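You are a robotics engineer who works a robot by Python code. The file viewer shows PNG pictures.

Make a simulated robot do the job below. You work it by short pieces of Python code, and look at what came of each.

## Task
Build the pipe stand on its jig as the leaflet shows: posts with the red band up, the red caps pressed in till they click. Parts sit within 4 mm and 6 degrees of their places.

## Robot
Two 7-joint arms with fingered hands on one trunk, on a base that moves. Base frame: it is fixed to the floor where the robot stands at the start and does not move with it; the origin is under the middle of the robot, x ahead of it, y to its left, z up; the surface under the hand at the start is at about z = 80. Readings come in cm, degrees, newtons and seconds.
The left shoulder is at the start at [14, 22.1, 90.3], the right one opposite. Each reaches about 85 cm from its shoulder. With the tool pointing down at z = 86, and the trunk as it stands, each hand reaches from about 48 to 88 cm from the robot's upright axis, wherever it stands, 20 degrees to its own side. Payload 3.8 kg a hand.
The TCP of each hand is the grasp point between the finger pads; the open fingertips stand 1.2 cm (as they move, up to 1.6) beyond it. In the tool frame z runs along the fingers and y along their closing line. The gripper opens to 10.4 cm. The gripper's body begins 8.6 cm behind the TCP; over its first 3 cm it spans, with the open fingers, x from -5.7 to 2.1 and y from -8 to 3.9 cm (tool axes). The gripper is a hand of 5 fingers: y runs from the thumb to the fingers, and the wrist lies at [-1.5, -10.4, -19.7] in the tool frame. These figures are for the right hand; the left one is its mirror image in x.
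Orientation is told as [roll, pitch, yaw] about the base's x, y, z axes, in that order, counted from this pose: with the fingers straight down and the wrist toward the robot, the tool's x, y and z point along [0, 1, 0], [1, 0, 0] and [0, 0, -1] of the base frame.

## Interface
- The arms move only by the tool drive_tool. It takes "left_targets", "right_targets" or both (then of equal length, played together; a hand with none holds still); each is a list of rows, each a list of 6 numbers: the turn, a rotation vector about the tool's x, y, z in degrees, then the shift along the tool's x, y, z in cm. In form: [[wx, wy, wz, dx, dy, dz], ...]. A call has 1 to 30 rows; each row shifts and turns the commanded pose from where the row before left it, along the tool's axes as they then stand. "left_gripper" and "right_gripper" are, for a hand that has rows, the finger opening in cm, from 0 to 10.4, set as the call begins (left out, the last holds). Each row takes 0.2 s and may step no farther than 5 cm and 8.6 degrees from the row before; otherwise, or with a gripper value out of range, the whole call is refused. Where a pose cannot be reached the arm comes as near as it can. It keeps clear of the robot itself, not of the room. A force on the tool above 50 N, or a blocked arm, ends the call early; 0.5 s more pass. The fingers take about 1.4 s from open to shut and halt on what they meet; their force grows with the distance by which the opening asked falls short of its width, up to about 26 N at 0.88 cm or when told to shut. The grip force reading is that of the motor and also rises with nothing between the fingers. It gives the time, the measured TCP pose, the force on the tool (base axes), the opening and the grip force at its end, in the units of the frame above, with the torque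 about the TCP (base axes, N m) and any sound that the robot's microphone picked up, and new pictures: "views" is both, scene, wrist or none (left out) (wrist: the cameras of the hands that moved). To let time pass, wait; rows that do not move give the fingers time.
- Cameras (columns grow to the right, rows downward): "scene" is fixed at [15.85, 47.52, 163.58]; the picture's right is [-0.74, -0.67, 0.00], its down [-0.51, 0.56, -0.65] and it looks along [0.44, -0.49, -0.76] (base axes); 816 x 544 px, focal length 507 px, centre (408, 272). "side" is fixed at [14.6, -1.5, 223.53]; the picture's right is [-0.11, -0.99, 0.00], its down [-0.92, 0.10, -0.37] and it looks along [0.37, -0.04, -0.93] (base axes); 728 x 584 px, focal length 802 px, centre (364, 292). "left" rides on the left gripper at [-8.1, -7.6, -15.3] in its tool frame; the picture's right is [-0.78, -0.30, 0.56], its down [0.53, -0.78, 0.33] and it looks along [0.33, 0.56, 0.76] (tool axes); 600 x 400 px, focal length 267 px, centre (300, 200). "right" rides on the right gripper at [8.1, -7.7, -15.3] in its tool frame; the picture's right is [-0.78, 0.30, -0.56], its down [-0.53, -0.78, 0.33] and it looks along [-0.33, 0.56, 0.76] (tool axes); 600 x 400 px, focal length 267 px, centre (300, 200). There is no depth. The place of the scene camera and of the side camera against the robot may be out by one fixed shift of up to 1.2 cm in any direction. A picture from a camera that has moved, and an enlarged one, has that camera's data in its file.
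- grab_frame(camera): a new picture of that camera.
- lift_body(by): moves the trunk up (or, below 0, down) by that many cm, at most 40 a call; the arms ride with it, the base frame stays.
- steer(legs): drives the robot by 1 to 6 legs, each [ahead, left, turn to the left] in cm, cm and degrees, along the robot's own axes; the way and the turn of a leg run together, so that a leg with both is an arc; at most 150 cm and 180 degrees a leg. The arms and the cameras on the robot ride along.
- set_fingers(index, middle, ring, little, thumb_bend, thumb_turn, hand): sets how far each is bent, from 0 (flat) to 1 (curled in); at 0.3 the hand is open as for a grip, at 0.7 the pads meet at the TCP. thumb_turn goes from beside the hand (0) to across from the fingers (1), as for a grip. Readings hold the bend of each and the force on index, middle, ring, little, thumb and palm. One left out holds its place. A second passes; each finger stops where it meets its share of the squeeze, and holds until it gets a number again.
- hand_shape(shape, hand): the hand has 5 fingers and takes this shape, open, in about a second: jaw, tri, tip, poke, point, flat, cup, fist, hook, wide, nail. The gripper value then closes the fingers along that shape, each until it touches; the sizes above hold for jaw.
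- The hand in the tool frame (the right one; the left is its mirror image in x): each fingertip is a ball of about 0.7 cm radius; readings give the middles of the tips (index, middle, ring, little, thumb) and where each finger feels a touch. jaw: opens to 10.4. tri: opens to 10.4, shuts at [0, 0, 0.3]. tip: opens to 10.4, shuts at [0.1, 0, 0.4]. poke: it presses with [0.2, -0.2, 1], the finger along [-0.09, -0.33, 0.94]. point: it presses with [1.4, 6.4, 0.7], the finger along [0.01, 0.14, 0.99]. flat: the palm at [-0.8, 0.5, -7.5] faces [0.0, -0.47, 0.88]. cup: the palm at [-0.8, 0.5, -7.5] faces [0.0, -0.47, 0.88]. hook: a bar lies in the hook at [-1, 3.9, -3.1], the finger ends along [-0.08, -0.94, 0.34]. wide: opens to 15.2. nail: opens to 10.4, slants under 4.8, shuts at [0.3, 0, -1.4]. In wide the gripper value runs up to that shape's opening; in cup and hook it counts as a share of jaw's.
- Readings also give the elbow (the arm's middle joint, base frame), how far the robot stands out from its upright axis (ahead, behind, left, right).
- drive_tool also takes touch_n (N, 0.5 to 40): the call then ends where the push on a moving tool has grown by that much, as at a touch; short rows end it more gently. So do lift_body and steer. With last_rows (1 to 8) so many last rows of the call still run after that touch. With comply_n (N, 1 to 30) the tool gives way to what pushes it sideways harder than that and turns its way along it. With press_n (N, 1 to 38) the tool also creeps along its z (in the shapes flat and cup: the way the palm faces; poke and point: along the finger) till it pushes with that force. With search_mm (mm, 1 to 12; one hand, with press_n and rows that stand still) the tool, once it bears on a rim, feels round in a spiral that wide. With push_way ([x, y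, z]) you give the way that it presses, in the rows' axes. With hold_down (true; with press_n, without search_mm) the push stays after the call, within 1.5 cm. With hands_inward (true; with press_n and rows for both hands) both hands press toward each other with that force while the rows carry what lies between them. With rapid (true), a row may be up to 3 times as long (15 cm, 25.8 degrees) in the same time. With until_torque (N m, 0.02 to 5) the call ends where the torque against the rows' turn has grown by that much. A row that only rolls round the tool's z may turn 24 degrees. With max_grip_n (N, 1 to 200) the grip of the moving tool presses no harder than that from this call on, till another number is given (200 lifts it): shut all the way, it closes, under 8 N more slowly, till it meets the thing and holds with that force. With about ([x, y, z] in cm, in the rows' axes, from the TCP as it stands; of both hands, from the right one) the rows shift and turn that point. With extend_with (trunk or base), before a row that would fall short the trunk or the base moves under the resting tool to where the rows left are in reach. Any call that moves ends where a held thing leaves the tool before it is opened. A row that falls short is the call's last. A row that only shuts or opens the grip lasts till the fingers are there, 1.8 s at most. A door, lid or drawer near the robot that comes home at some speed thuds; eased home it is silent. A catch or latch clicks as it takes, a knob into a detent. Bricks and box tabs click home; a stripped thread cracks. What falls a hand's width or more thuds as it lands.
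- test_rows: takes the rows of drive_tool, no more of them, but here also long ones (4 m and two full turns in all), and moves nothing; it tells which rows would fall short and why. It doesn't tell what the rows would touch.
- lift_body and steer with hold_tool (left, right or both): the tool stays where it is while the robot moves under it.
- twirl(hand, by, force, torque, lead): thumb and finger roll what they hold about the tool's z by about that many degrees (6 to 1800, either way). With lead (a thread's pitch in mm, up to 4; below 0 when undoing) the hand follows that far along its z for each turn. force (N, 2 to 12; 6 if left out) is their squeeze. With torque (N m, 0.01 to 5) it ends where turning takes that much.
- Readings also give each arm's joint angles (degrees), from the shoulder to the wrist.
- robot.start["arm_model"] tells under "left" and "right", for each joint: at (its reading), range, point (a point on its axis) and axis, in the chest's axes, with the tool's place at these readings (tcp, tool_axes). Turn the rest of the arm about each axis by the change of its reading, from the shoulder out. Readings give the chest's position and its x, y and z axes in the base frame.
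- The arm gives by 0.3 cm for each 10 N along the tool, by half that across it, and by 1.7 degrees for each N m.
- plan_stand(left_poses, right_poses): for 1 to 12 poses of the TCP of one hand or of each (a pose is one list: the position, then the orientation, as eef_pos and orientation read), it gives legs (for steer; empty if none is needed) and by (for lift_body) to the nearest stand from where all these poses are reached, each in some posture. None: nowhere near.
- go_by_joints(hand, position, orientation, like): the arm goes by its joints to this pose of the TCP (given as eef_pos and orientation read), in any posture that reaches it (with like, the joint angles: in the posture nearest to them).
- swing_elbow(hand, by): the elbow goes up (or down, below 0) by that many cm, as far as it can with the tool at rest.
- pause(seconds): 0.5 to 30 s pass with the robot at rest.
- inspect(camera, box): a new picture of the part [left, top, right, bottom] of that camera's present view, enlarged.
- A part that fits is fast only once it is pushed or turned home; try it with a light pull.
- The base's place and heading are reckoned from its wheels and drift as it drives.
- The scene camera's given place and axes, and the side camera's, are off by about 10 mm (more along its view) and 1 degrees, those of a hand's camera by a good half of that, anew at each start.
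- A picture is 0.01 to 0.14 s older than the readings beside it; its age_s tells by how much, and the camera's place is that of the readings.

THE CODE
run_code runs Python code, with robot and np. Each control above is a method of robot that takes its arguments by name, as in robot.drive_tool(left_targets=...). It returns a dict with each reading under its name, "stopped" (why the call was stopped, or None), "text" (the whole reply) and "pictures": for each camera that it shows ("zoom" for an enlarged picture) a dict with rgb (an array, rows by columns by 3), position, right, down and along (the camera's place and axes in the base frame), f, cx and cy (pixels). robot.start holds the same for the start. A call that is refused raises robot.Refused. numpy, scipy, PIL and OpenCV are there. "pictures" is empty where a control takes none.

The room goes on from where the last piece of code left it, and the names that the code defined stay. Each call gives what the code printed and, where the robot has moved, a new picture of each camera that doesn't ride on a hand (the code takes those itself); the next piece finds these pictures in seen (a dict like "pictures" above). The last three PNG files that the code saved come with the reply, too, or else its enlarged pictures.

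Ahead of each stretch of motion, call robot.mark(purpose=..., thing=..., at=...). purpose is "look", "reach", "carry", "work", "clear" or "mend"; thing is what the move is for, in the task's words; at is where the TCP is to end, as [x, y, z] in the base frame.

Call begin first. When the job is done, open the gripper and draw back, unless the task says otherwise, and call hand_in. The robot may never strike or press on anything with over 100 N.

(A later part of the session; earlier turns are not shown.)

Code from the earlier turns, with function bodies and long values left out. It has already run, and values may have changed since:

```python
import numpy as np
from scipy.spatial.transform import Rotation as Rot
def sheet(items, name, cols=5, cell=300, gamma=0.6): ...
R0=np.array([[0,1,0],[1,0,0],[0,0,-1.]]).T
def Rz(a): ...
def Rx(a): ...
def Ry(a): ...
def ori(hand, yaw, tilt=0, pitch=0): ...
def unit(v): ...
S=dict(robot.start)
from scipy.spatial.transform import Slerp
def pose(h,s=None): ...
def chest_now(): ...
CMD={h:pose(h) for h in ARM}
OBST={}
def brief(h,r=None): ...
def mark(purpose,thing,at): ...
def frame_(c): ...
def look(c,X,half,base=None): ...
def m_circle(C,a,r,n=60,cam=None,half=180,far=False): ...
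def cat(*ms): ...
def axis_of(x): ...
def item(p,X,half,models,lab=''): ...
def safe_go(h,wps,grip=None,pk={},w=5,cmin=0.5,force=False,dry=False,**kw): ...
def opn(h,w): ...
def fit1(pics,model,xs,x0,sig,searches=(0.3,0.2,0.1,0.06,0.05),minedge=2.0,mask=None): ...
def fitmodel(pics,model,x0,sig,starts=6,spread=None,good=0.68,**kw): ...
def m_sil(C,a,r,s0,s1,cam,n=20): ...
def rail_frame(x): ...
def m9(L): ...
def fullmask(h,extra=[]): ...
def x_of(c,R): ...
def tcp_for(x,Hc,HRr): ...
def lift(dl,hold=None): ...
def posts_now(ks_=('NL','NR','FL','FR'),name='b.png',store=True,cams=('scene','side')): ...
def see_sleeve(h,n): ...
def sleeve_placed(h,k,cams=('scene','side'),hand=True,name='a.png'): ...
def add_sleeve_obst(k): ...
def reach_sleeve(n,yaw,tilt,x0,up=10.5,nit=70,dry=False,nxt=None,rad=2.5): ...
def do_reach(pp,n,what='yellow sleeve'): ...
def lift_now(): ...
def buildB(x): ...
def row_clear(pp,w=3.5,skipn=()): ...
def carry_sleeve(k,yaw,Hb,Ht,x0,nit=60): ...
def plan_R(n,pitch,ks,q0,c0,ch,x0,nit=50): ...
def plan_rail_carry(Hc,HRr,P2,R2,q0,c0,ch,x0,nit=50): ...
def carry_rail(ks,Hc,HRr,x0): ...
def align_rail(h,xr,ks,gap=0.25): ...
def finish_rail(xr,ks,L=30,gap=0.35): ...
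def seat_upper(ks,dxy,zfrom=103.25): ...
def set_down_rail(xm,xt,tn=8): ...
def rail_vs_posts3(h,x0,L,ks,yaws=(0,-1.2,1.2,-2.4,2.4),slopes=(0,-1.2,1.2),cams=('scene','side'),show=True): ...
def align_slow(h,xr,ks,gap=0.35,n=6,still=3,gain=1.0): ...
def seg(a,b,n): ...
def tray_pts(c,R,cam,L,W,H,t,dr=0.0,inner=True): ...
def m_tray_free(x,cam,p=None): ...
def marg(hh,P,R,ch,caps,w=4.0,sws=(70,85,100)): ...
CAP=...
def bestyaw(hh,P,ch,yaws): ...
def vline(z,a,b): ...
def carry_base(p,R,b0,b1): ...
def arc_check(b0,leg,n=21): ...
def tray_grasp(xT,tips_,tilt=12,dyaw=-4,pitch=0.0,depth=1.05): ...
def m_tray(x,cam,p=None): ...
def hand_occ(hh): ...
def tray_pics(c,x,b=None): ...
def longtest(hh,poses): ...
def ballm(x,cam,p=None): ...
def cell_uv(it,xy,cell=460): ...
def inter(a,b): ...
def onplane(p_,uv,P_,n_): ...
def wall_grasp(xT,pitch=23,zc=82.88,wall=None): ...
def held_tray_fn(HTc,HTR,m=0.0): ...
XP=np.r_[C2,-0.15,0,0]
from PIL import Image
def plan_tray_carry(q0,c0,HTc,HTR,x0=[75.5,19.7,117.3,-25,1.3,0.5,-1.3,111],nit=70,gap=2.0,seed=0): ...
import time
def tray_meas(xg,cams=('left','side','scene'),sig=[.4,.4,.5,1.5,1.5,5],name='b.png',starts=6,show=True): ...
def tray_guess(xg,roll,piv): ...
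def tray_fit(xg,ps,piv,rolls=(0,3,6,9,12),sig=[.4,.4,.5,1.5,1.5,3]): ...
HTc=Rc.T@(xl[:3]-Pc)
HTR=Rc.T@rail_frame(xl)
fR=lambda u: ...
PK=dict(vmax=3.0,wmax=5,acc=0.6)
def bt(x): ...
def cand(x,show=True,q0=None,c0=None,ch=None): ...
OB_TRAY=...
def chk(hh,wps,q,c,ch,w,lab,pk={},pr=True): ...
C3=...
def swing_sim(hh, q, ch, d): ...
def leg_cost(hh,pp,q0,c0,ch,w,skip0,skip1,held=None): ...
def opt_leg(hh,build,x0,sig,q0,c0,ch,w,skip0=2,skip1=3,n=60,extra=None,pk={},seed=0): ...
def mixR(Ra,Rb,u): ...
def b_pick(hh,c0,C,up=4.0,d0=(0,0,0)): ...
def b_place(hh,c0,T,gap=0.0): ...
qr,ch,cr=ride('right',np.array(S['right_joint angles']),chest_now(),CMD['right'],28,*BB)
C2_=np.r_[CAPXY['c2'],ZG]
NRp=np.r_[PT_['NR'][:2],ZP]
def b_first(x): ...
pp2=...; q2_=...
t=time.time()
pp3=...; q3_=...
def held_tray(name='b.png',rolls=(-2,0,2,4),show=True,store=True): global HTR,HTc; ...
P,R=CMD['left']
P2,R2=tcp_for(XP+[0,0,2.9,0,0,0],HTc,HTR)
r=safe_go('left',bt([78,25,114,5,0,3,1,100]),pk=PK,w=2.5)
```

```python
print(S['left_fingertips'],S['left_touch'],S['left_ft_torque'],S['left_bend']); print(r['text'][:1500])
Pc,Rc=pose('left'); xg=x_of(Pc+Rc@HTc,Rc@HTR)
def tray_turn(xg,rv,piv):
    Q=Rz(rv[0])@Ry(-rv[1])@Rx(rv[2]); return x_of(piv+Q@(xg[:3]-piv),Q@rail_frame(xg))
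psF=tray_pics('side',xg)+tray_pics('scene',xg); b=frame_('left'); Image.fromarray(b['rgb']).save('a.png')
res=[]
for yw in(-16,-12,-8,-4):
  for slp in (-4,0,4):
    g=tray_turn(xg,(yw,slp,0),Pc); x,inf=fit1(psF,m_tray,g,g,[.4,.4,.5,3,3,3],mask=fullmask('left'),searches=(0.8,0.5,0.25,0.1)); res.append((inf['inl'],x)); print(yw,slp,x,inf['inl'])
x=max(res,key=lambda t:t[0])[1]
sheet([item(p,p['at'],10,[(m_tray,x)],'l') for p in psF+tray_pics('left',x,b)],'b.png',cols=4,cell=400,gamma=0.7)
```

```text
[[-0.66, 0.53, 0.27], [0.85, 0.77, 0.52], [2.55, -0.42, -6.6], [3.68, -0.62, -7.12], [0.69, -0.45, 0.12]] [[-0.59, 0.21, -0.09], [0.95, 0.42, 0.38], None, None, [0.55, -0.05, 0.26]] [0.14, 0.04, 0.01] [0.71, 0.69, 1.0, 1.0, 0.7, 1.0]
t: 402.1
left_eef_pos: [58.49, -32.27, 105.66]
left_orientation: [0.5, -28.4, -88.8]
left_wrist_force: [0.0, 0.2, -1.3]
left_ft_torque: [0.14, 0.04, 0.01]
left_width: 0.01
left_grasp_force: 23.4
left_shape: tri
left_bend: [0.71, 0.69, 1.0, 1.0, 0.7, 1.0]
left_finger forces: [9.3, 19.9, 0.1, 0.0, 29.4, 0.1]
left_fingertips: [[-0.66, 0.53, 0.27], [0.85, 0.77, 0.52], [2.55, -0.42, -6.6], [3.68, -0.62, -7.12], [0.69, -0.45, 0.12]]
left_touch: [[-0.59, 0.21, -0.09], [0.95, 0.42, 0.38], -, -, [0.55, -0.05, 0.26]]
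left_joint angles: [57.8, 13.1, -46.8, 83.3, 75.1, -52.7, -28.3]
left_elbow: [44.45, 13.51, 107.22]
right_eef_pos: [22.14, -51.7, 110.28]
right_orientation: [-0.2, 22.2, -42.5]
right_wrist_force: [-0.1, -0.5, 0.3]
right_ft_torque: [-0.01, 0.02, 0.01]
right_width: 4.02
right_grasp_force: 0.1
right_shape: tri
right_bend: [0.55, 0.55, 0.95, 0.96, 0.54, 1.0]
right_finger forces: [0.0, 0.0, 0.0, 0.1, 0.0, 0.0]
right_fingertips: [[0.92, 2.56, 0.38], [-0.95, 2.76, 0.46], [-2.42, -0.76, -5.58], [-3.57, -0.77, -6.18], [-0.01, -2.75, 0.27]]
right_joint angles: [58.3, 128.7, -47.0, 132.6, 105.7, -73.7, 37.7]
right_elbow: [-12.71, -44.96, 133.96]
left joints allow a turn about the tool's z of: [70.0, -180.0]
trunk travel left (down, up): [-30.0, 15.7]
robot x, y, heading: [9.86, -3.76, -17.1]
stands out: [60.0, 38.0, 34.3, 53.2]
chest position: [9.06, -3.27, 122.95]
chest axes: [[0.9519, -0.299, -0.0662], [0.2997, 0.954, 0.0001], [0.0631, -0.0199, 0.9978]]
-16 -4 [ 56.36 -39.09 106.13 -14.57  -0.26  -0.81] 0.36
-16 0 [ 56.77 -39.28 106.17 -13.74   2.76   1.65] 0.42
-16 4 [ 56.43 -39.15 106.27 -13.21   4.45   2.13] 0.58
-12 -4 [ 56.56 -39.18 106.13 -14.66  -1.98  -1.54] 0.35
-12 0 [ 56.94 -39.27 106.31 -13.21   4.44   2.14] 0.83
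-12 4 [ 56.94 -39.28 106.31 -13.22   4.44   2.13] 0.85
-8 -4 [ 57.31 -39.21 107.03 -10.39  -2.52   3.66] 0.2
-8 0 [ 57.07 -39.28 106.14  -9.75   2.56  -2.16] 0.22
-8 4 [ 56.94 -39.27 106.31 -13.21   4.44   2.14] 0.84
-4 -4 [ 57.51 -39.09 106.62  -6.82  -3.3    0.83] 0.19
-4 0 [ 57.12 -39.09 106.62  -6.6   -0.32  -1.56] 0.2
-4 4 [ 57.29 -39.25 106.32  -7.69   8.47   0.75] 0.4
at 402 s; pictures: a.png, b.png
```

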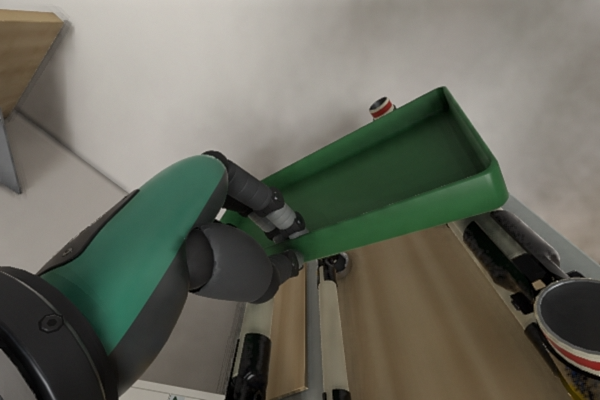

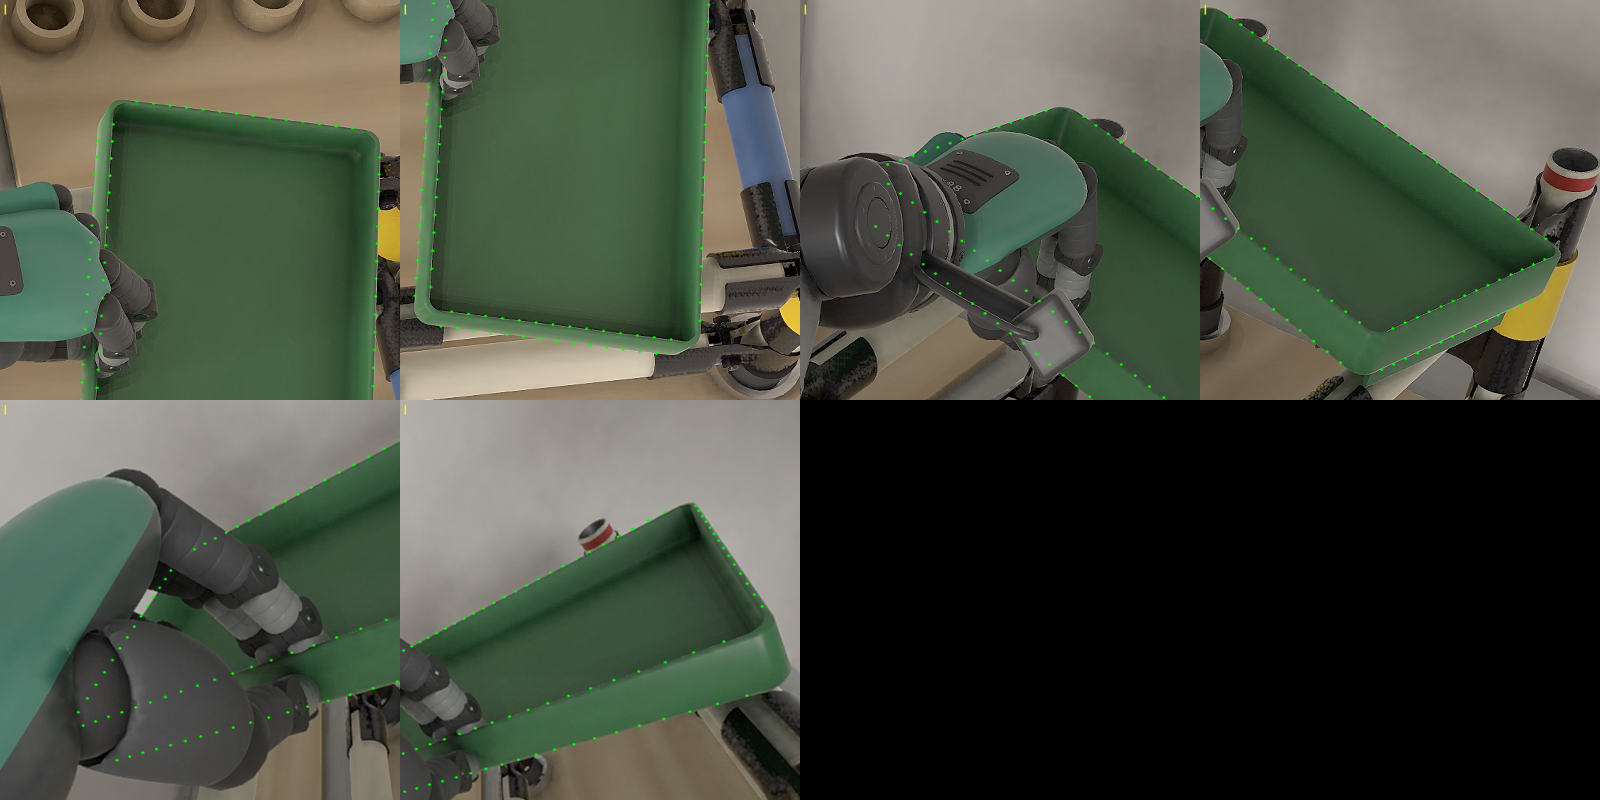

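```python
xT1=x.copy(); Pc,Rc=CMD['left']; HTc=Rc.T@(xT1[:3]-Pc); HTR=Rc.T@rail_frame(xT1)
P3,R3=tcp_for(XP+[0,0,2.3,0,0,0],HTc,HTR); print(P3,Rot.from_matrix(R3@R0.T).as_euler('xyz',degrees=True))
mark('carry','green tray',P3-[0,0,2.3])
r=safe_go('left',[((Pc+P3)/2+[0,0,0.25],mixR(Rc,R3,50),3),(P3,R3)],pk=dict(vmax=0.8,wmax=2.0,acc=0.3),w=2.5)
print(S['left_fingertips'],S['left_finger forces'],S['left_ft_torque'])
def tray_now(xg,name='b.png',tries=((0,0,0),(-2,1,0),(2,-1,0),(0,0,2),(-4,2,0),(4,-2,0))):
    psF=tray_pics('side',xg)+tray_pics('scene',xg); res=[]
    for rv in tries:
        g=tray_turn(xg,rv,pose('left')[0] if np.linalg.norm(pose('left')[0]-xg[:3])<10 else xg[:3]); x,inf=fit1(psF,m_tray,g,g,[.4,.4,.5,3,3,3],mask=fullmask('left'),searches=(0.6,0.4,0.2,0.1,0.06)); res.append((inf['inl'],x))
        if inf['inl']>0.78: break
    i,x=max(res,key=lambda t:t[0]); print('tray',x,i,'vs place',x-XP)
    sheet([item(p,p['at'],10,[(m_tray,x)],'l') for p in psF],name,cols=4,cell=400,gamma=0.7); return x
xT2=tray_now(XP+[0,0,2.3,0,0,0])
b=frame_('left'); Image.fromarray(b['rgb']).save('a.png')
```

```text
[ 57.13 -32.04 104.99] [ -5.07 -29.6  -73.47]
8 hand (7.2, 'PNL', 11, 'row7') arm (10.2, 'PNL', 22, 'row7') joint (36, 'j2', 'row0') end q [53, 15, -48, 93, 57, -49, -4] sw 42 
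   every row is in reach
t404.0 left p [ 57.18 -31.9  105.09] rpy [ -5.1  -29.6  -73.62] err [0.05 0.14 0.1 ] [-0.01  0.03 -0.16] F [-0.1, -0.8, -2.1] w 0.01 g 24.1 ff [10.5, 19.0, 0.0, 0.1, 29.5, 0.1] sw 43 elb [43.09, 15.09, 105.39] lift -30.0
   > left joints allow a turn about the tool's z of: [110.0, -100.0]
[[-0.73, 0.54, 0.39], [0.85, 0.77, 0.52], [2.55, -0.42, -6.6], [3.68, -0.62, -7.12], [0.42, -0.48, 0.12]] [10.5, 19.0, 0.0, 0.1, 29.5, 0.1] [0.09, 0.01, 0.01]
tray [ 57.93 -39.06 105.82   2.83   2.96   0.94] 0.79 vs place [0.15 0.   2.17 2.98 2.96 0.94]
at 404 s; pictures: scene, side, b.png, a.png
```

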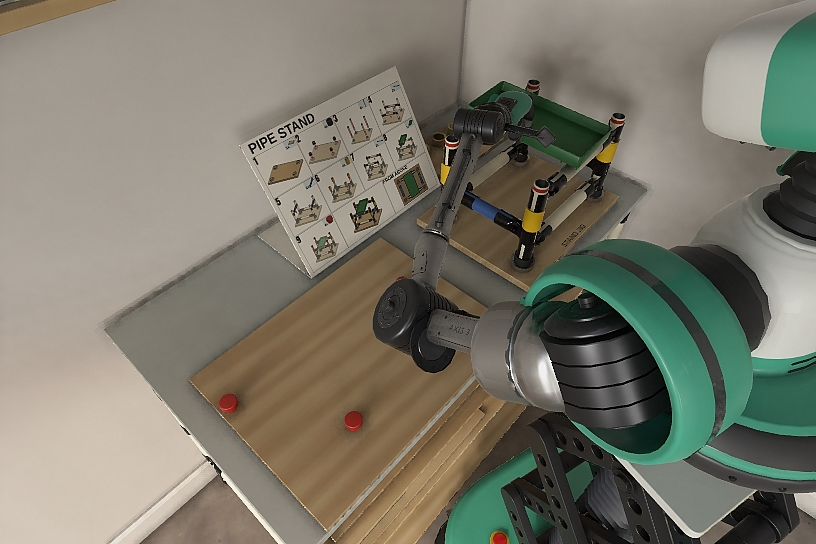

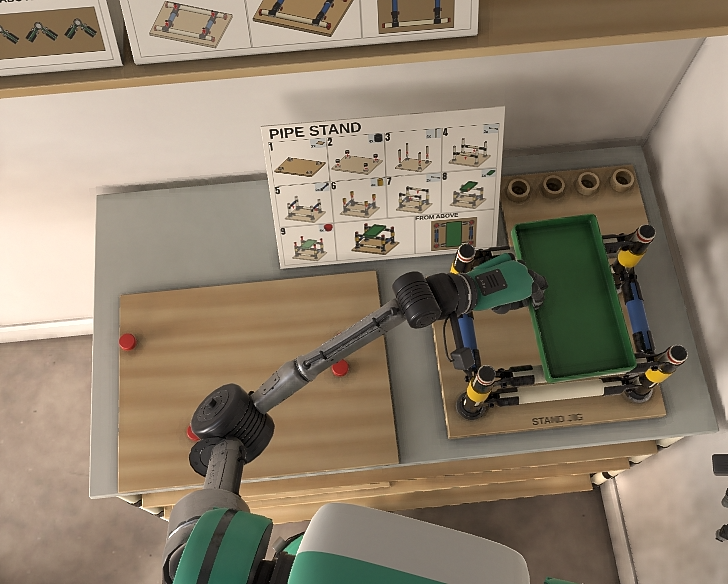

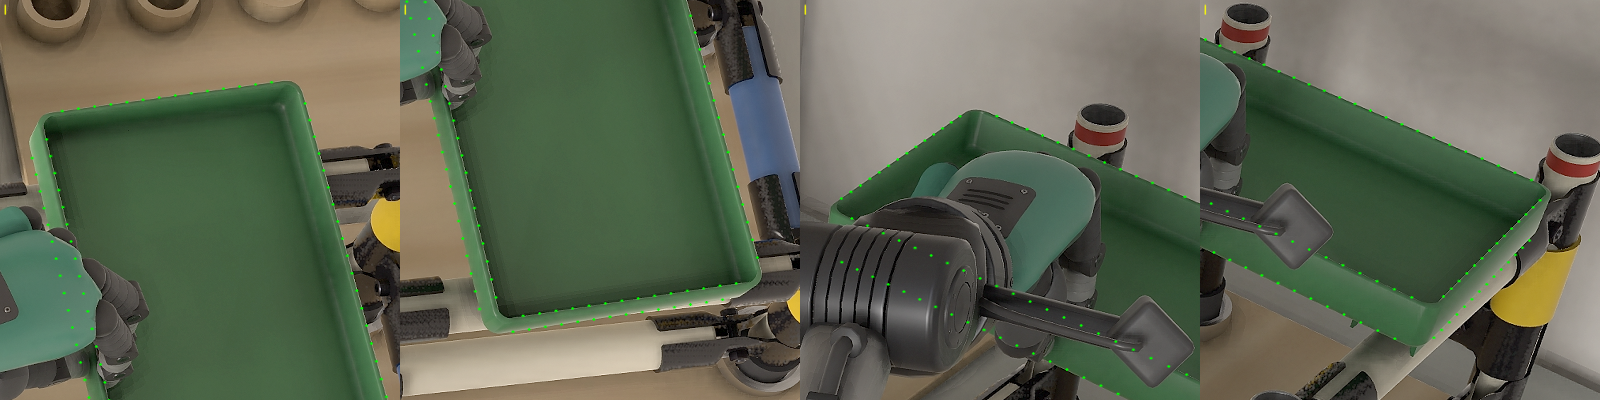

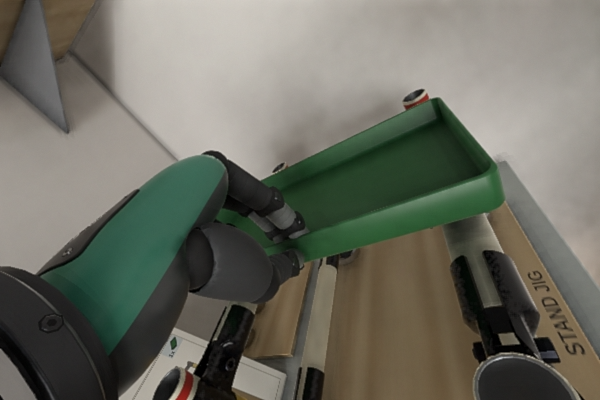

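```python
Pc,Rc=CMD['left']; HTc=Rc.T@(xT2[:3]-Pc); HTR=Rc.T@rail_frame(xT2)
P4,R4=tcp_for(XP+[0,0,0.55,0,0.8,0],HTc,HTR); print(P4,Rot.from_matrix(R4@R0.T).as_euler('xyz',degrees=True))
mark('carry','green tray',P4-[0,0,0.5])
r=safe_go('left',[(P4+[0,0,1.0],R4,0.5),(P4,R4)],pk=dict(vmax=0.4,wmax=1.0,acc=0.3),w=2.5,touch_n=3)
print(S['left_fingertips'],S['left_finger forces'],S['left_ft_torque'])
xT3=tray_now(XP+[0,0,0.55,0,1.5,0])
b=frame_('left'); Image.fromarray(b['rgb']).save('a.png')
```

```text
[ 57.32 -32.03 103.27] [ -7.75 -29.98 -75.14]
6 hand (6.8, 'PNL', 11, 'row5') arm (9.0, 'PNL', 22, 'row5') joint (38, 'j2', 'row0') end q [51, 15, -47, 90, 65, -47, -12] sw 42 
   every row is in reach
t405.6 left p [ 57.38 -31.94 103.38] rpy [ -7.8  -29.9  -74.92] err [0.07 0.08 0.11] [0.06 0.06 0.2 ] F [-0.1, -0.8, -2.7] w 0.01 g 24.4 ff [10.7, 18.3, 0.0, 0.0, 28.9, 0.0] sw 42 elb [42.92, 15.32, 104.63] lift -30.0
   > left joints allow a turn about the tool's z of: [90.0, -110.0]
[[-0.6, 0.56, 0.27], [0.85, 0.77, 0.52], [2.55, -0.42, -6.6], [3.68, -0.62, -7.12], [0.42, -0.48, 0.12]] [10.7, 18.3, 0.0, 0.0, 28.9, 0.0] [0.06, 0.04, -0.08]
tray [ 57.91 -39.03 104.35   1.3   -0.    -0.57] 0.8 vs place [ 0.13  0.03  0.7   1.45 -0.   -0.57]
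at 406 s; pictures: scene, side, b.png, a.png
```

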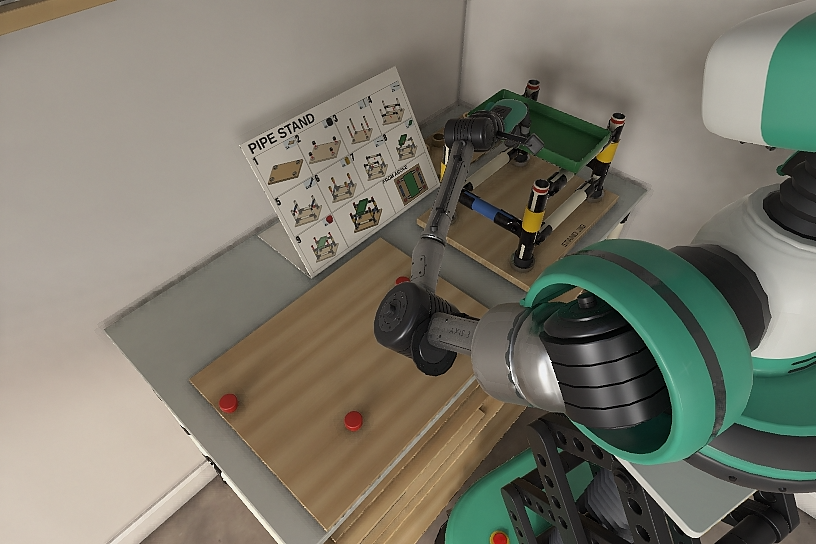

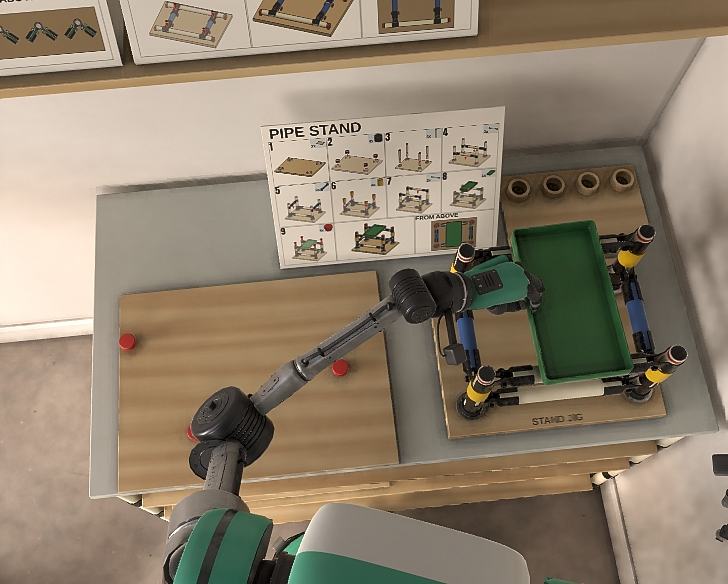

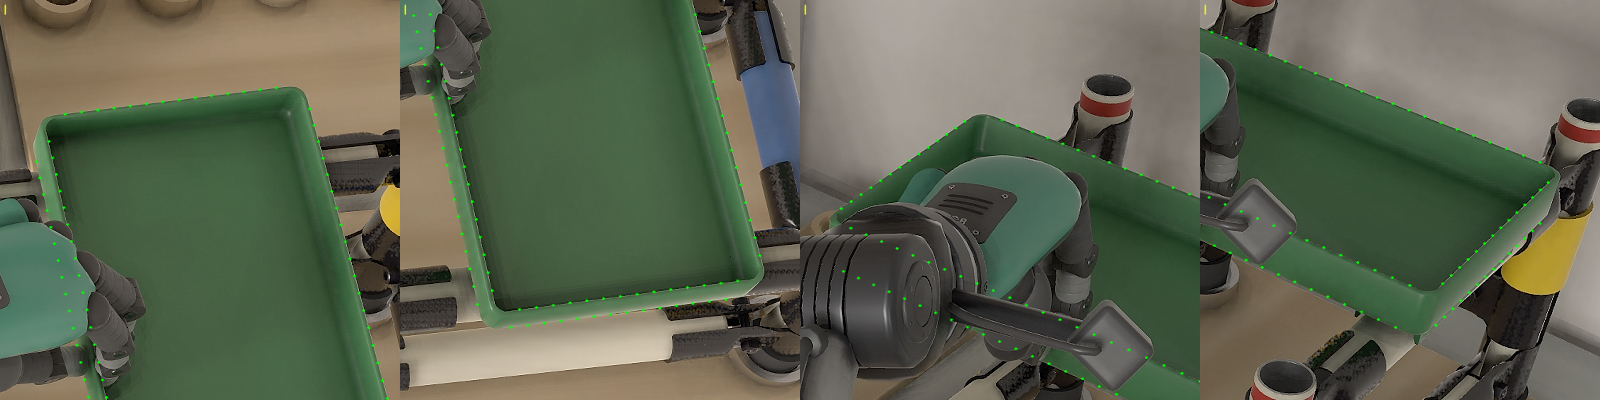

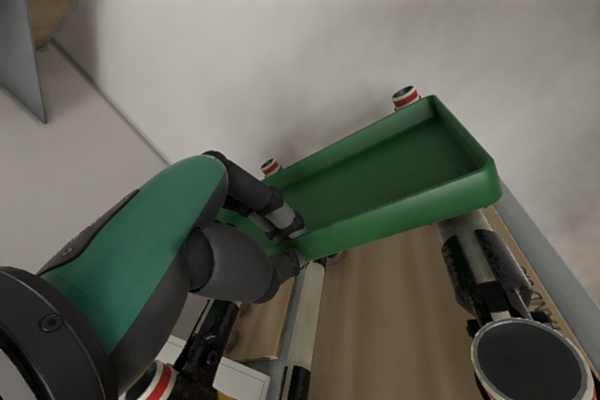

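```python
Pc,Rc=CMD['left']; R5=Rz(-1.3)@Rc; P5=Pc+[0,-0.03,-0.8]
r=safe_go('left',[(P5,R5)],pk=dict(vmax=0.25,wmax=0.6,acc=0.3),w=2.5,touch_n=3.5)
print(S['left_fingertips'],S['left_finger forces'],S['left_ft_torque'],S['left_wrist_force'])
xT4=tray_now(XP+[0,0,0.0,0,0,0])
b=frame_('left'); Image.fromarray(b['rgb']).save('a.png')
```

```text
4 hand (6.3, 'upF', 8, 'row3') arm (8.4, 'PNL', 22, 'row3') joint (38, 'j2', 'row0') end q [51, 15, -47, 89, 66, -46, -14] sw 42 
   every row is in reach
t407.0 left p [ 57.38 -32.02 103.02] rpy [ -8.   -30.   -76.02] err [0. 0. 0.] [0. 0. 0.] F [-0.2, 0.2, -0.1] w 0.01 g 24.1 ff [11.0, 18.8, 0.0, 0.1, 29.6, 0.0] sw 42 elb [42.38, 15.21, 104.5] lift -30.0
   STOPPED: stopped in row 4 (left hand): the force on the tool changed by as much as was asked; the commanded pose now lies on the row's line, as far along as the tool got
   > left joints allow a turn about the tool's z of: [90.0, -110.0]
   > stopped in row 4 (left hand): the force on the tool changed by as much as was asked; the commanded pose now lies on the row's line, as far along as the tool got
[[-0.6, 0.56, 0.27], [0.85, 0.77, 0.52], [2.55, -0.42, -6.6], [3.68, -0.62, -7.12], [0.54, -0.4, 0.15]] [11.0, 18.8, 0.0, 0.1, 29.6, 0.0] [0.11, 0.0, -0.04] [-0.2, 0.2, -0.1]
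tray [ 57.83 -39.11 103.85   0.7   -0.12  -0.26] 0.79 vs place [ 0.05 -0.05  0.2   0.85 -0.12 -0.26]
at 407 s; pictures: scene, side, b.png, a.png
```

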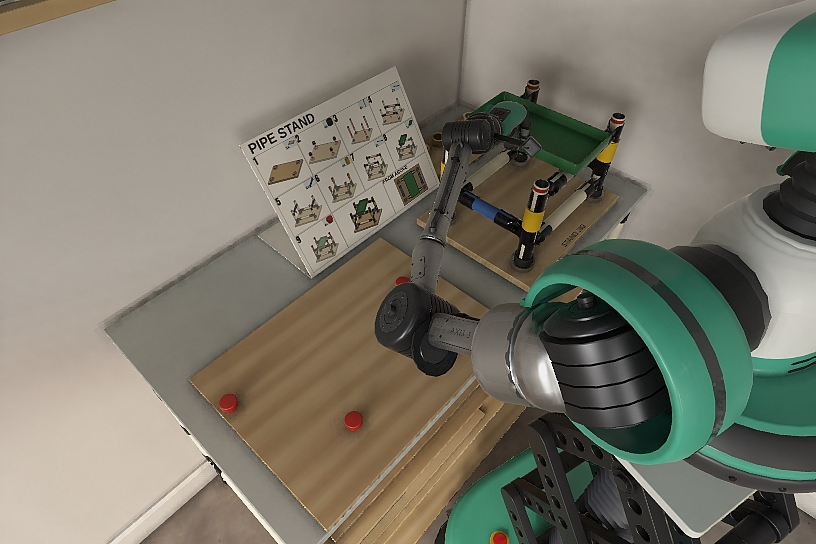

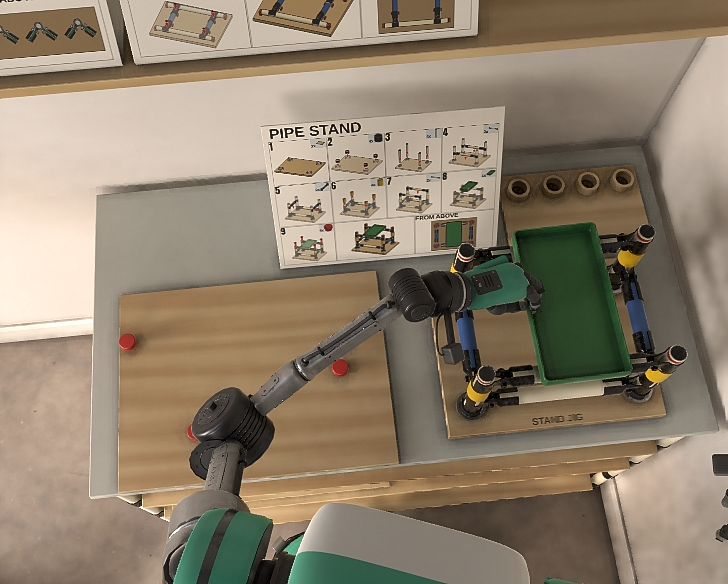

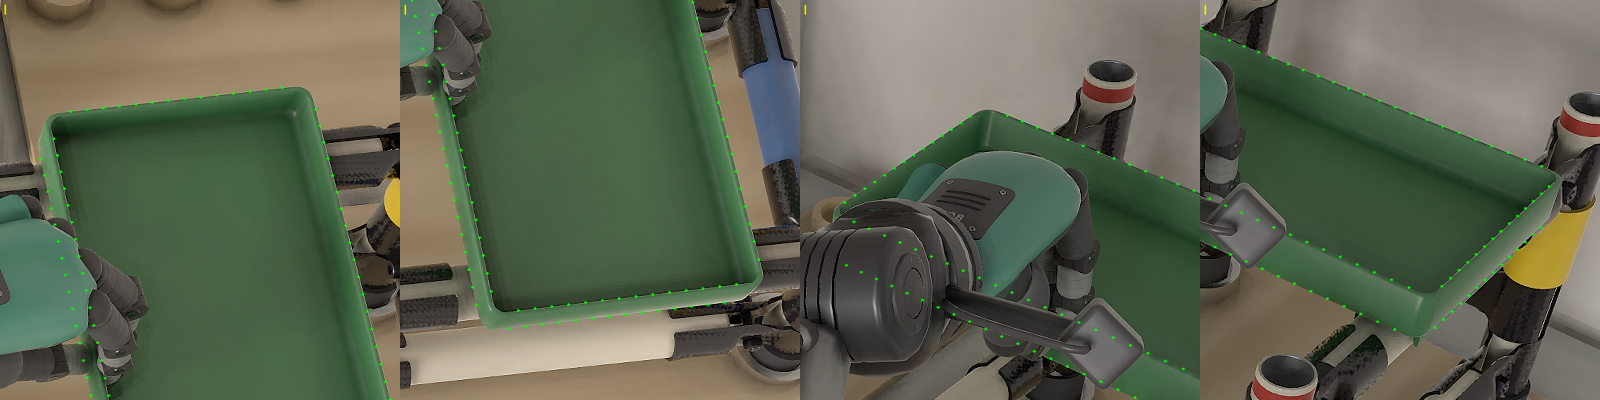

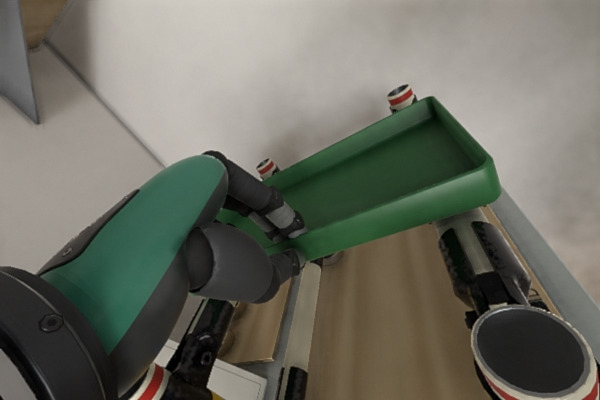

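```python
mark('clear','green tray',CMD['left'][0])
r=opn('left',3.2)
print(S['left_fingertips'],S['left_finger forces'],S['left_ft_torque'],S['left_wrist_force'])
xT5=tray_now(xT4)
posts_now(name='a.png')
```

```text
t408.7 left p [ 57.38 -32.03 102.99] rpy [ -8.   -30.   -76.02] err [-0.   -0.01 -0.03] [0. 0. 0.] F [-1.1, 0.2, -0.2] w 3.12 g 0.0 ff [0.1, 0.0, 0.0, 0.0, 0.0, 0.1] sw 42 elb [42.38, 15.21, 104.5] lift -30.0
   > left joints allow a turn about the tool's z of: [90.0, -110.0]
[[-0.86, 2.32, 0.42], [0.76, 2.34, 0.41], [2.53, -0.72, -5.47], [3.54, -0.79, -6.34], [-0.04, -2.41, 0.29]] [0.1, 0.0, 0.0, 0.0, 0.0, 0.1] [-0.03, 0.01, 0.0] [-1.1, 0.2, -0.2]
tray [ 57.84 -39.13 103.85   0.66  -0.13  -0.28] 0.83 vs place [ 0.06 -0.07  0.2   0.81 -0.13 -0.28]
NL [ 47.25 -23.95 103.43] off foot [-0.05  0.01 18.54] 0.62 316
NR [ 47.32 -54.01 103.44] off foot [ 0.13  0.   18.55] 0.61 316
FL [ 68.21 -24.11 103.44] off foot [-0.14  0.03 18.54] 0.71 157
FR [ 68.38 -54.15 103.44] off foot [ 0.15  0.06 18.56] 0.64 316
at 409 s; pictures: scene, side, b.png, a.png
```

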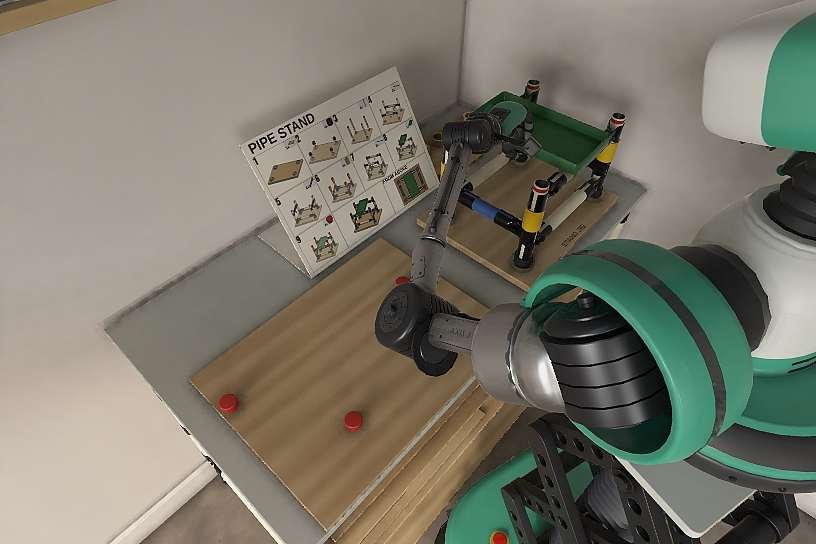

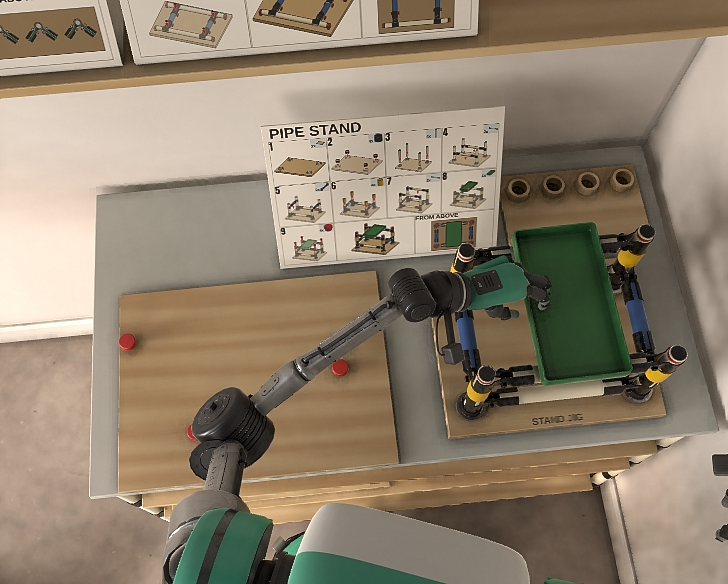

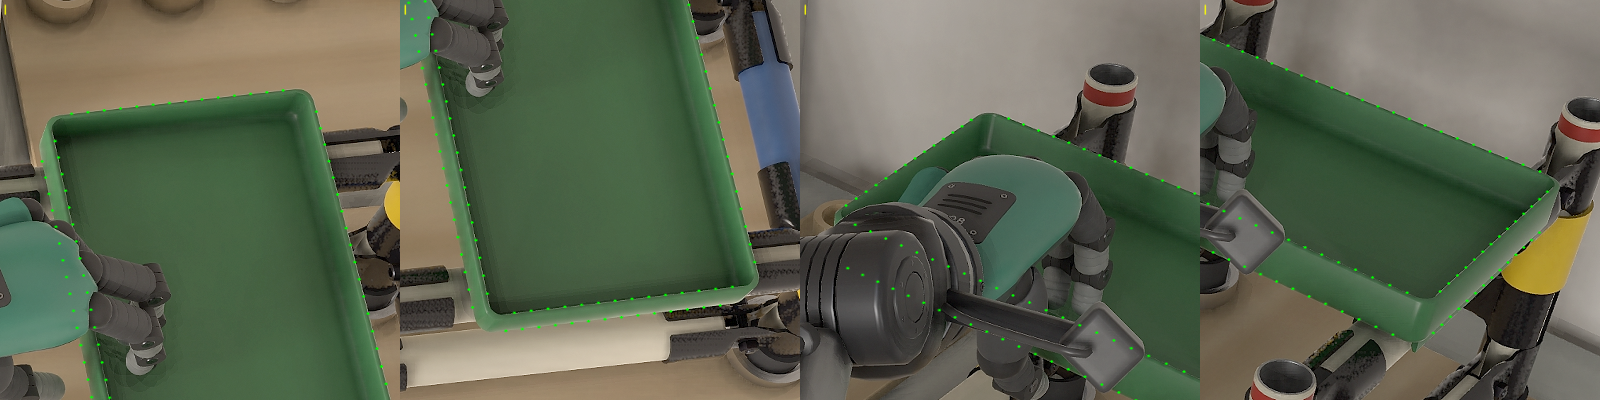

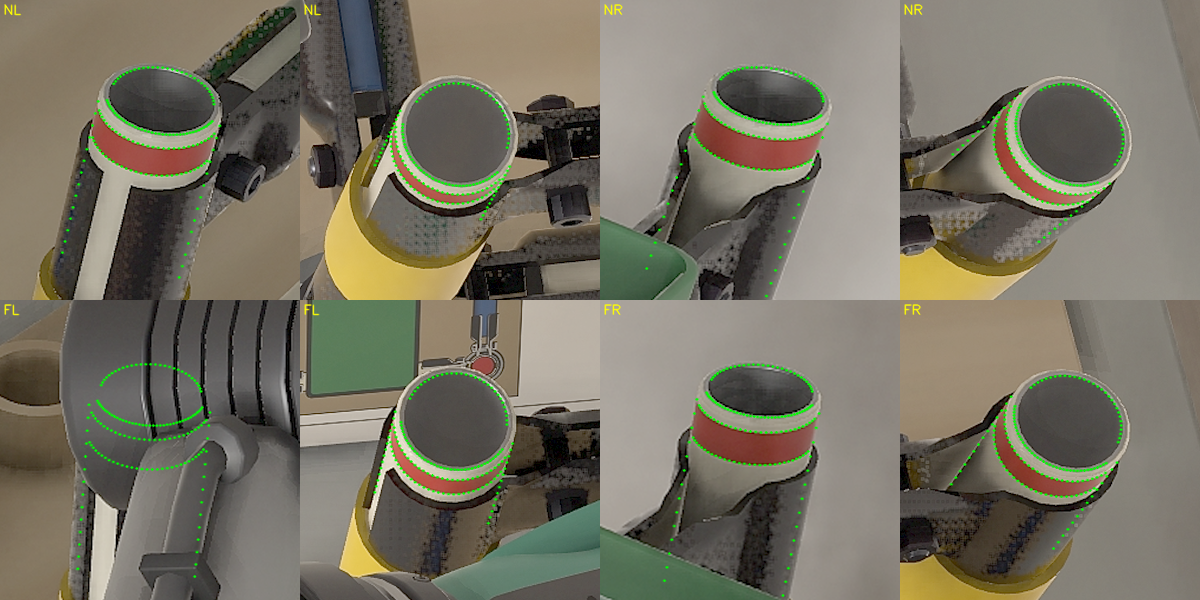

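```python
OBST.update(OB_TRAY); ch=chest_now(); q0=np.array(S['left_joint angles']); c0=CMD['left']
def b_pick(hh,c0,C,up=4.0,d0=(0,0,0),hover=0.0):
    def build(x):
        Rr=ori(hh,x[4]); return [(c0[0]+[d0[0],d0[1],up],c0[1],2.0),(np.array(x[:3]),mixR(c0[1],Rr,x[3]),14),(C+[x[5],x[6],7],Rr,4),(C+[0,0,hover],Rr)]
    return build
bA=b_pick('left',c0,C3,4.5,(0,0.3,0),2.5)
xA,qA_,ppA=opt_leg('left',bA,[62,-6,104,24,-60,1,-4],[3,4,2,12,8,1,1],q0,c0,ch,4.5,skip0=3,skip1=0,n=50,extra=lambda Q,x:0.04*max(0,Q[-1][1]-70)+0.002*(x[4]+55)**2)
print(row_clear(ppA,w=4.5).round(1).T)
for i,(p,R) in enumerate(ppA[:10]): print(p,Rot.from_matrix(R@R0.T).as_euler('xyz',degrees=True).round())
```

```text
cost 9.8->9.7 (6.1, 9.8, 38, 5) len 82 [ 62. -11. 104.   2. -60.   1.  -7.] q [  3.  70.  -4.  67. 110. -65. -75.] sw 82
[[ 0.9  2.6  4.   6.1  6.1  6.7  8.6  9.   9.   9.   9.   9.   9.   9.   9.   9.   9.   9.   9.   9.   9.   9. ]
 [ 9.8 12.3 14.1 15.5 15.3 15.3 15.6 16.  16.7 17.7 18.8 20.  21.3 22.5 22.8 21.9 21.  20.  18.4 16.8 15.7 15.2]]
[ 57.38 -31.94 104.29] [ -8. -30. -76.]
[ 57.45 -31.42 106.81] [ -8. -30. -76.]
[ 58.16 -27.86 106.95] [ -8. -30. -76.]
[ 58.93 -24.05 106.38] [ -8. -30. -76.]
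[ 59.7  -20.24 105.81] [ -8. -30. -76.]
[ 60.43 -16.44 105.14] [ -8. -29. -76.]
[ 61.12 -12.66 104.32] [ -8. -28. -75.]
[ 61.76  -8.9  103.36] [ -8. -27. -74.]
[ 62.34  -5.18 102.26] [ -7. -25. -73.]
[ 62.88  -1.49 101.02] [ -7. -22. -72.]
at 409 s; pictures: none, as the robot has not moved
```

```python
mark('reach','red cap',C3)
r=safe_go('left',bA(xA),grip=5.0,w=5)
print(S['left_joint angles'])
def cap_model(x,cam,p=None,plug=True):
    a=axis_of(x[3:5]); T=x[:3]
    parts=[m_circle(T,a,CR['r']-0.03,30,cam,88,far=True),m_circle(T-a*CR['h'],a,CR['r']-0.02,30,cam,80),m_sil(T,a,CR['r'],-CR['h']+0.2,-0.2,cam,5)]
    return cat(*parts)
CR=dict(r=1.5,h=1.0,rp=1.17,hp=1.2)
b=frame_('left'); ps=[z for z in (look(c,CAP['c3']-[0,0,1],3.5,b if c=='left' else None) for c in('left','side','scene')) if z is not None]
x=np.r_[CAP['c3'],0,0]
sheet([item(p,CAP['c3']-[0,0,1],3.5,[(cap_model,x)],p['cam']) for p in ps],'a.png',cols=3,cell=480,gamma=0.6)
Image.fromarray(b['rgb']).save('b.png')
```

```text
22 hand (1.1, 'trayL', 1, 'row0') arm (9.8, 'PNL', 22, 'row0') joint (38, 'j2', 'row0') end q [3, 70, -4, 67, 109, -65, -75] sw 81 
   every row is in reach
t413.6 left p [65.99 36.81 85.25] rpy [  0.1   -0.2  -60.12] err [-0.09  0.13  0.  ] [-0.12 -0.19  0.07] F [-0.3, 0.8, 0.2] w 4.9 g 0.1 ff [0.0, 0.0, 0.1, 0.0, 0.0, 0.0] sw 80 elb [30.21, 42.03, 112.21] lift -30.0
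   > left joints allow a turn about the tool's z of: [50.0, -40.0]
[2.4, 69.1, -2.1, 66.7, 108.4, -65.4, -75.5]
at 414 s; pictures: scene, side, a.png, b.png
```

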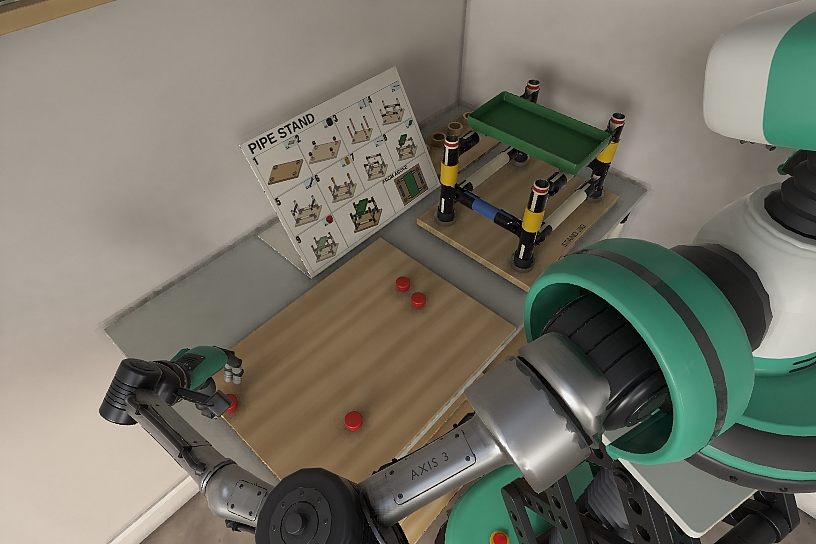

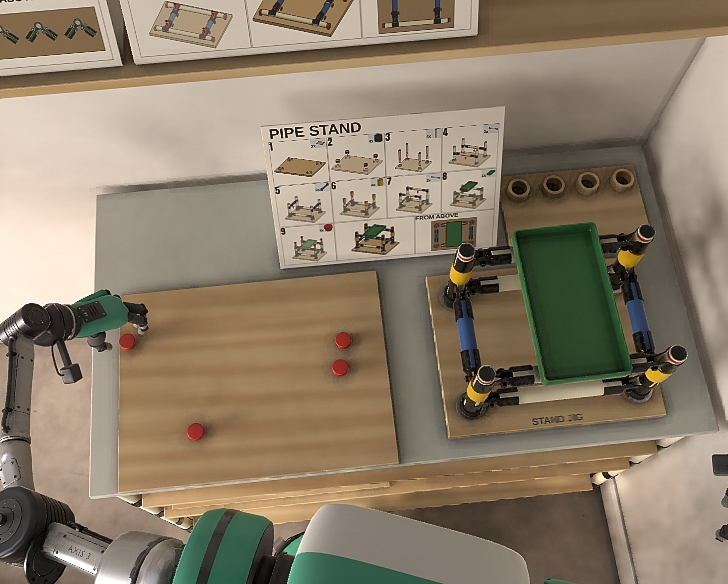

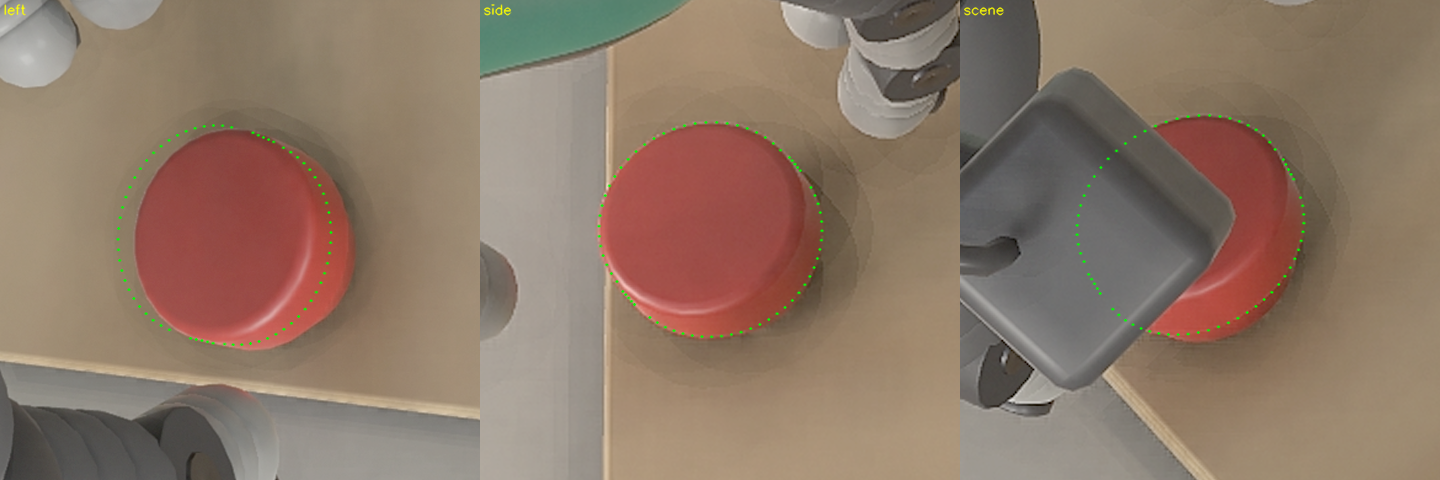

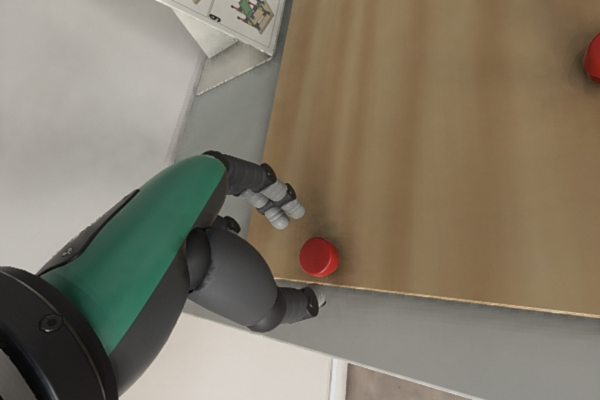

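```python
def cap_on_mat(hh,k,name='a.png'):
    b=frame_(hh); X=CAP[k]-[0,0,1]; ps=[z for z in (look(c,X,5,b if c==hh else None) for c in(hh,'side','scene')) if z is not None]
    x0=np.r_[CAP[k],0,0]; mk=fullmask(hh)
    xh,ih=fitmodel(ps[:1],cap_model,x0,[.4,.4,.01,.01,.01],mask=mk,searches=(0.5,0.3,0.15,0.08,0.05)); 
    xz,iz=fitmodel(ps[:1],cap_model,xh,[.4,.4,.4,.01,.01],mask=mk,searches=(0.15,0.08,0.05))
    xf,if_=fitmodel(ps[1:],cap_model,x0,[.3,.3,.01,.01,.01],mask=mk,searches=(0.4,0.2,0.1,0.05))
    print('hand cam',xh[:3],ih['inl'],'| z free',xz[:3],iz['inl'],'| fixed',xf[:3],if_['inl'],'| tcp',pose(hh)[0])
    p,R=pose(hh); tips=p+np.array(S[hh+'_fingertips'])[[0,1,4]]@R.T
    def mt(x,cam,p=None): return cat(*[m_circle(t,unit(cam-t),0.7,20) for t in tips])
    sheet([item(q,X+[0,0,1.5],5,[(cap_model,xh if q['cam']==hh else xf),(mt,x0)],q['cam']) for q in ps],name,cols=3,cell=520,gamma=0.6)
    return xh,xf
xh,xf=cap_on_mat('left','c3')
```

```text
hand cam [65.78 36.74 82.9 ] 0.86 | z free [65.84 36.72 82.79] 0.89 | fixed [66.06 36.67 82.9 ] 0.87 | tcp [65.99 36.81 85.25]
at 414 s; pictures: a.png
```

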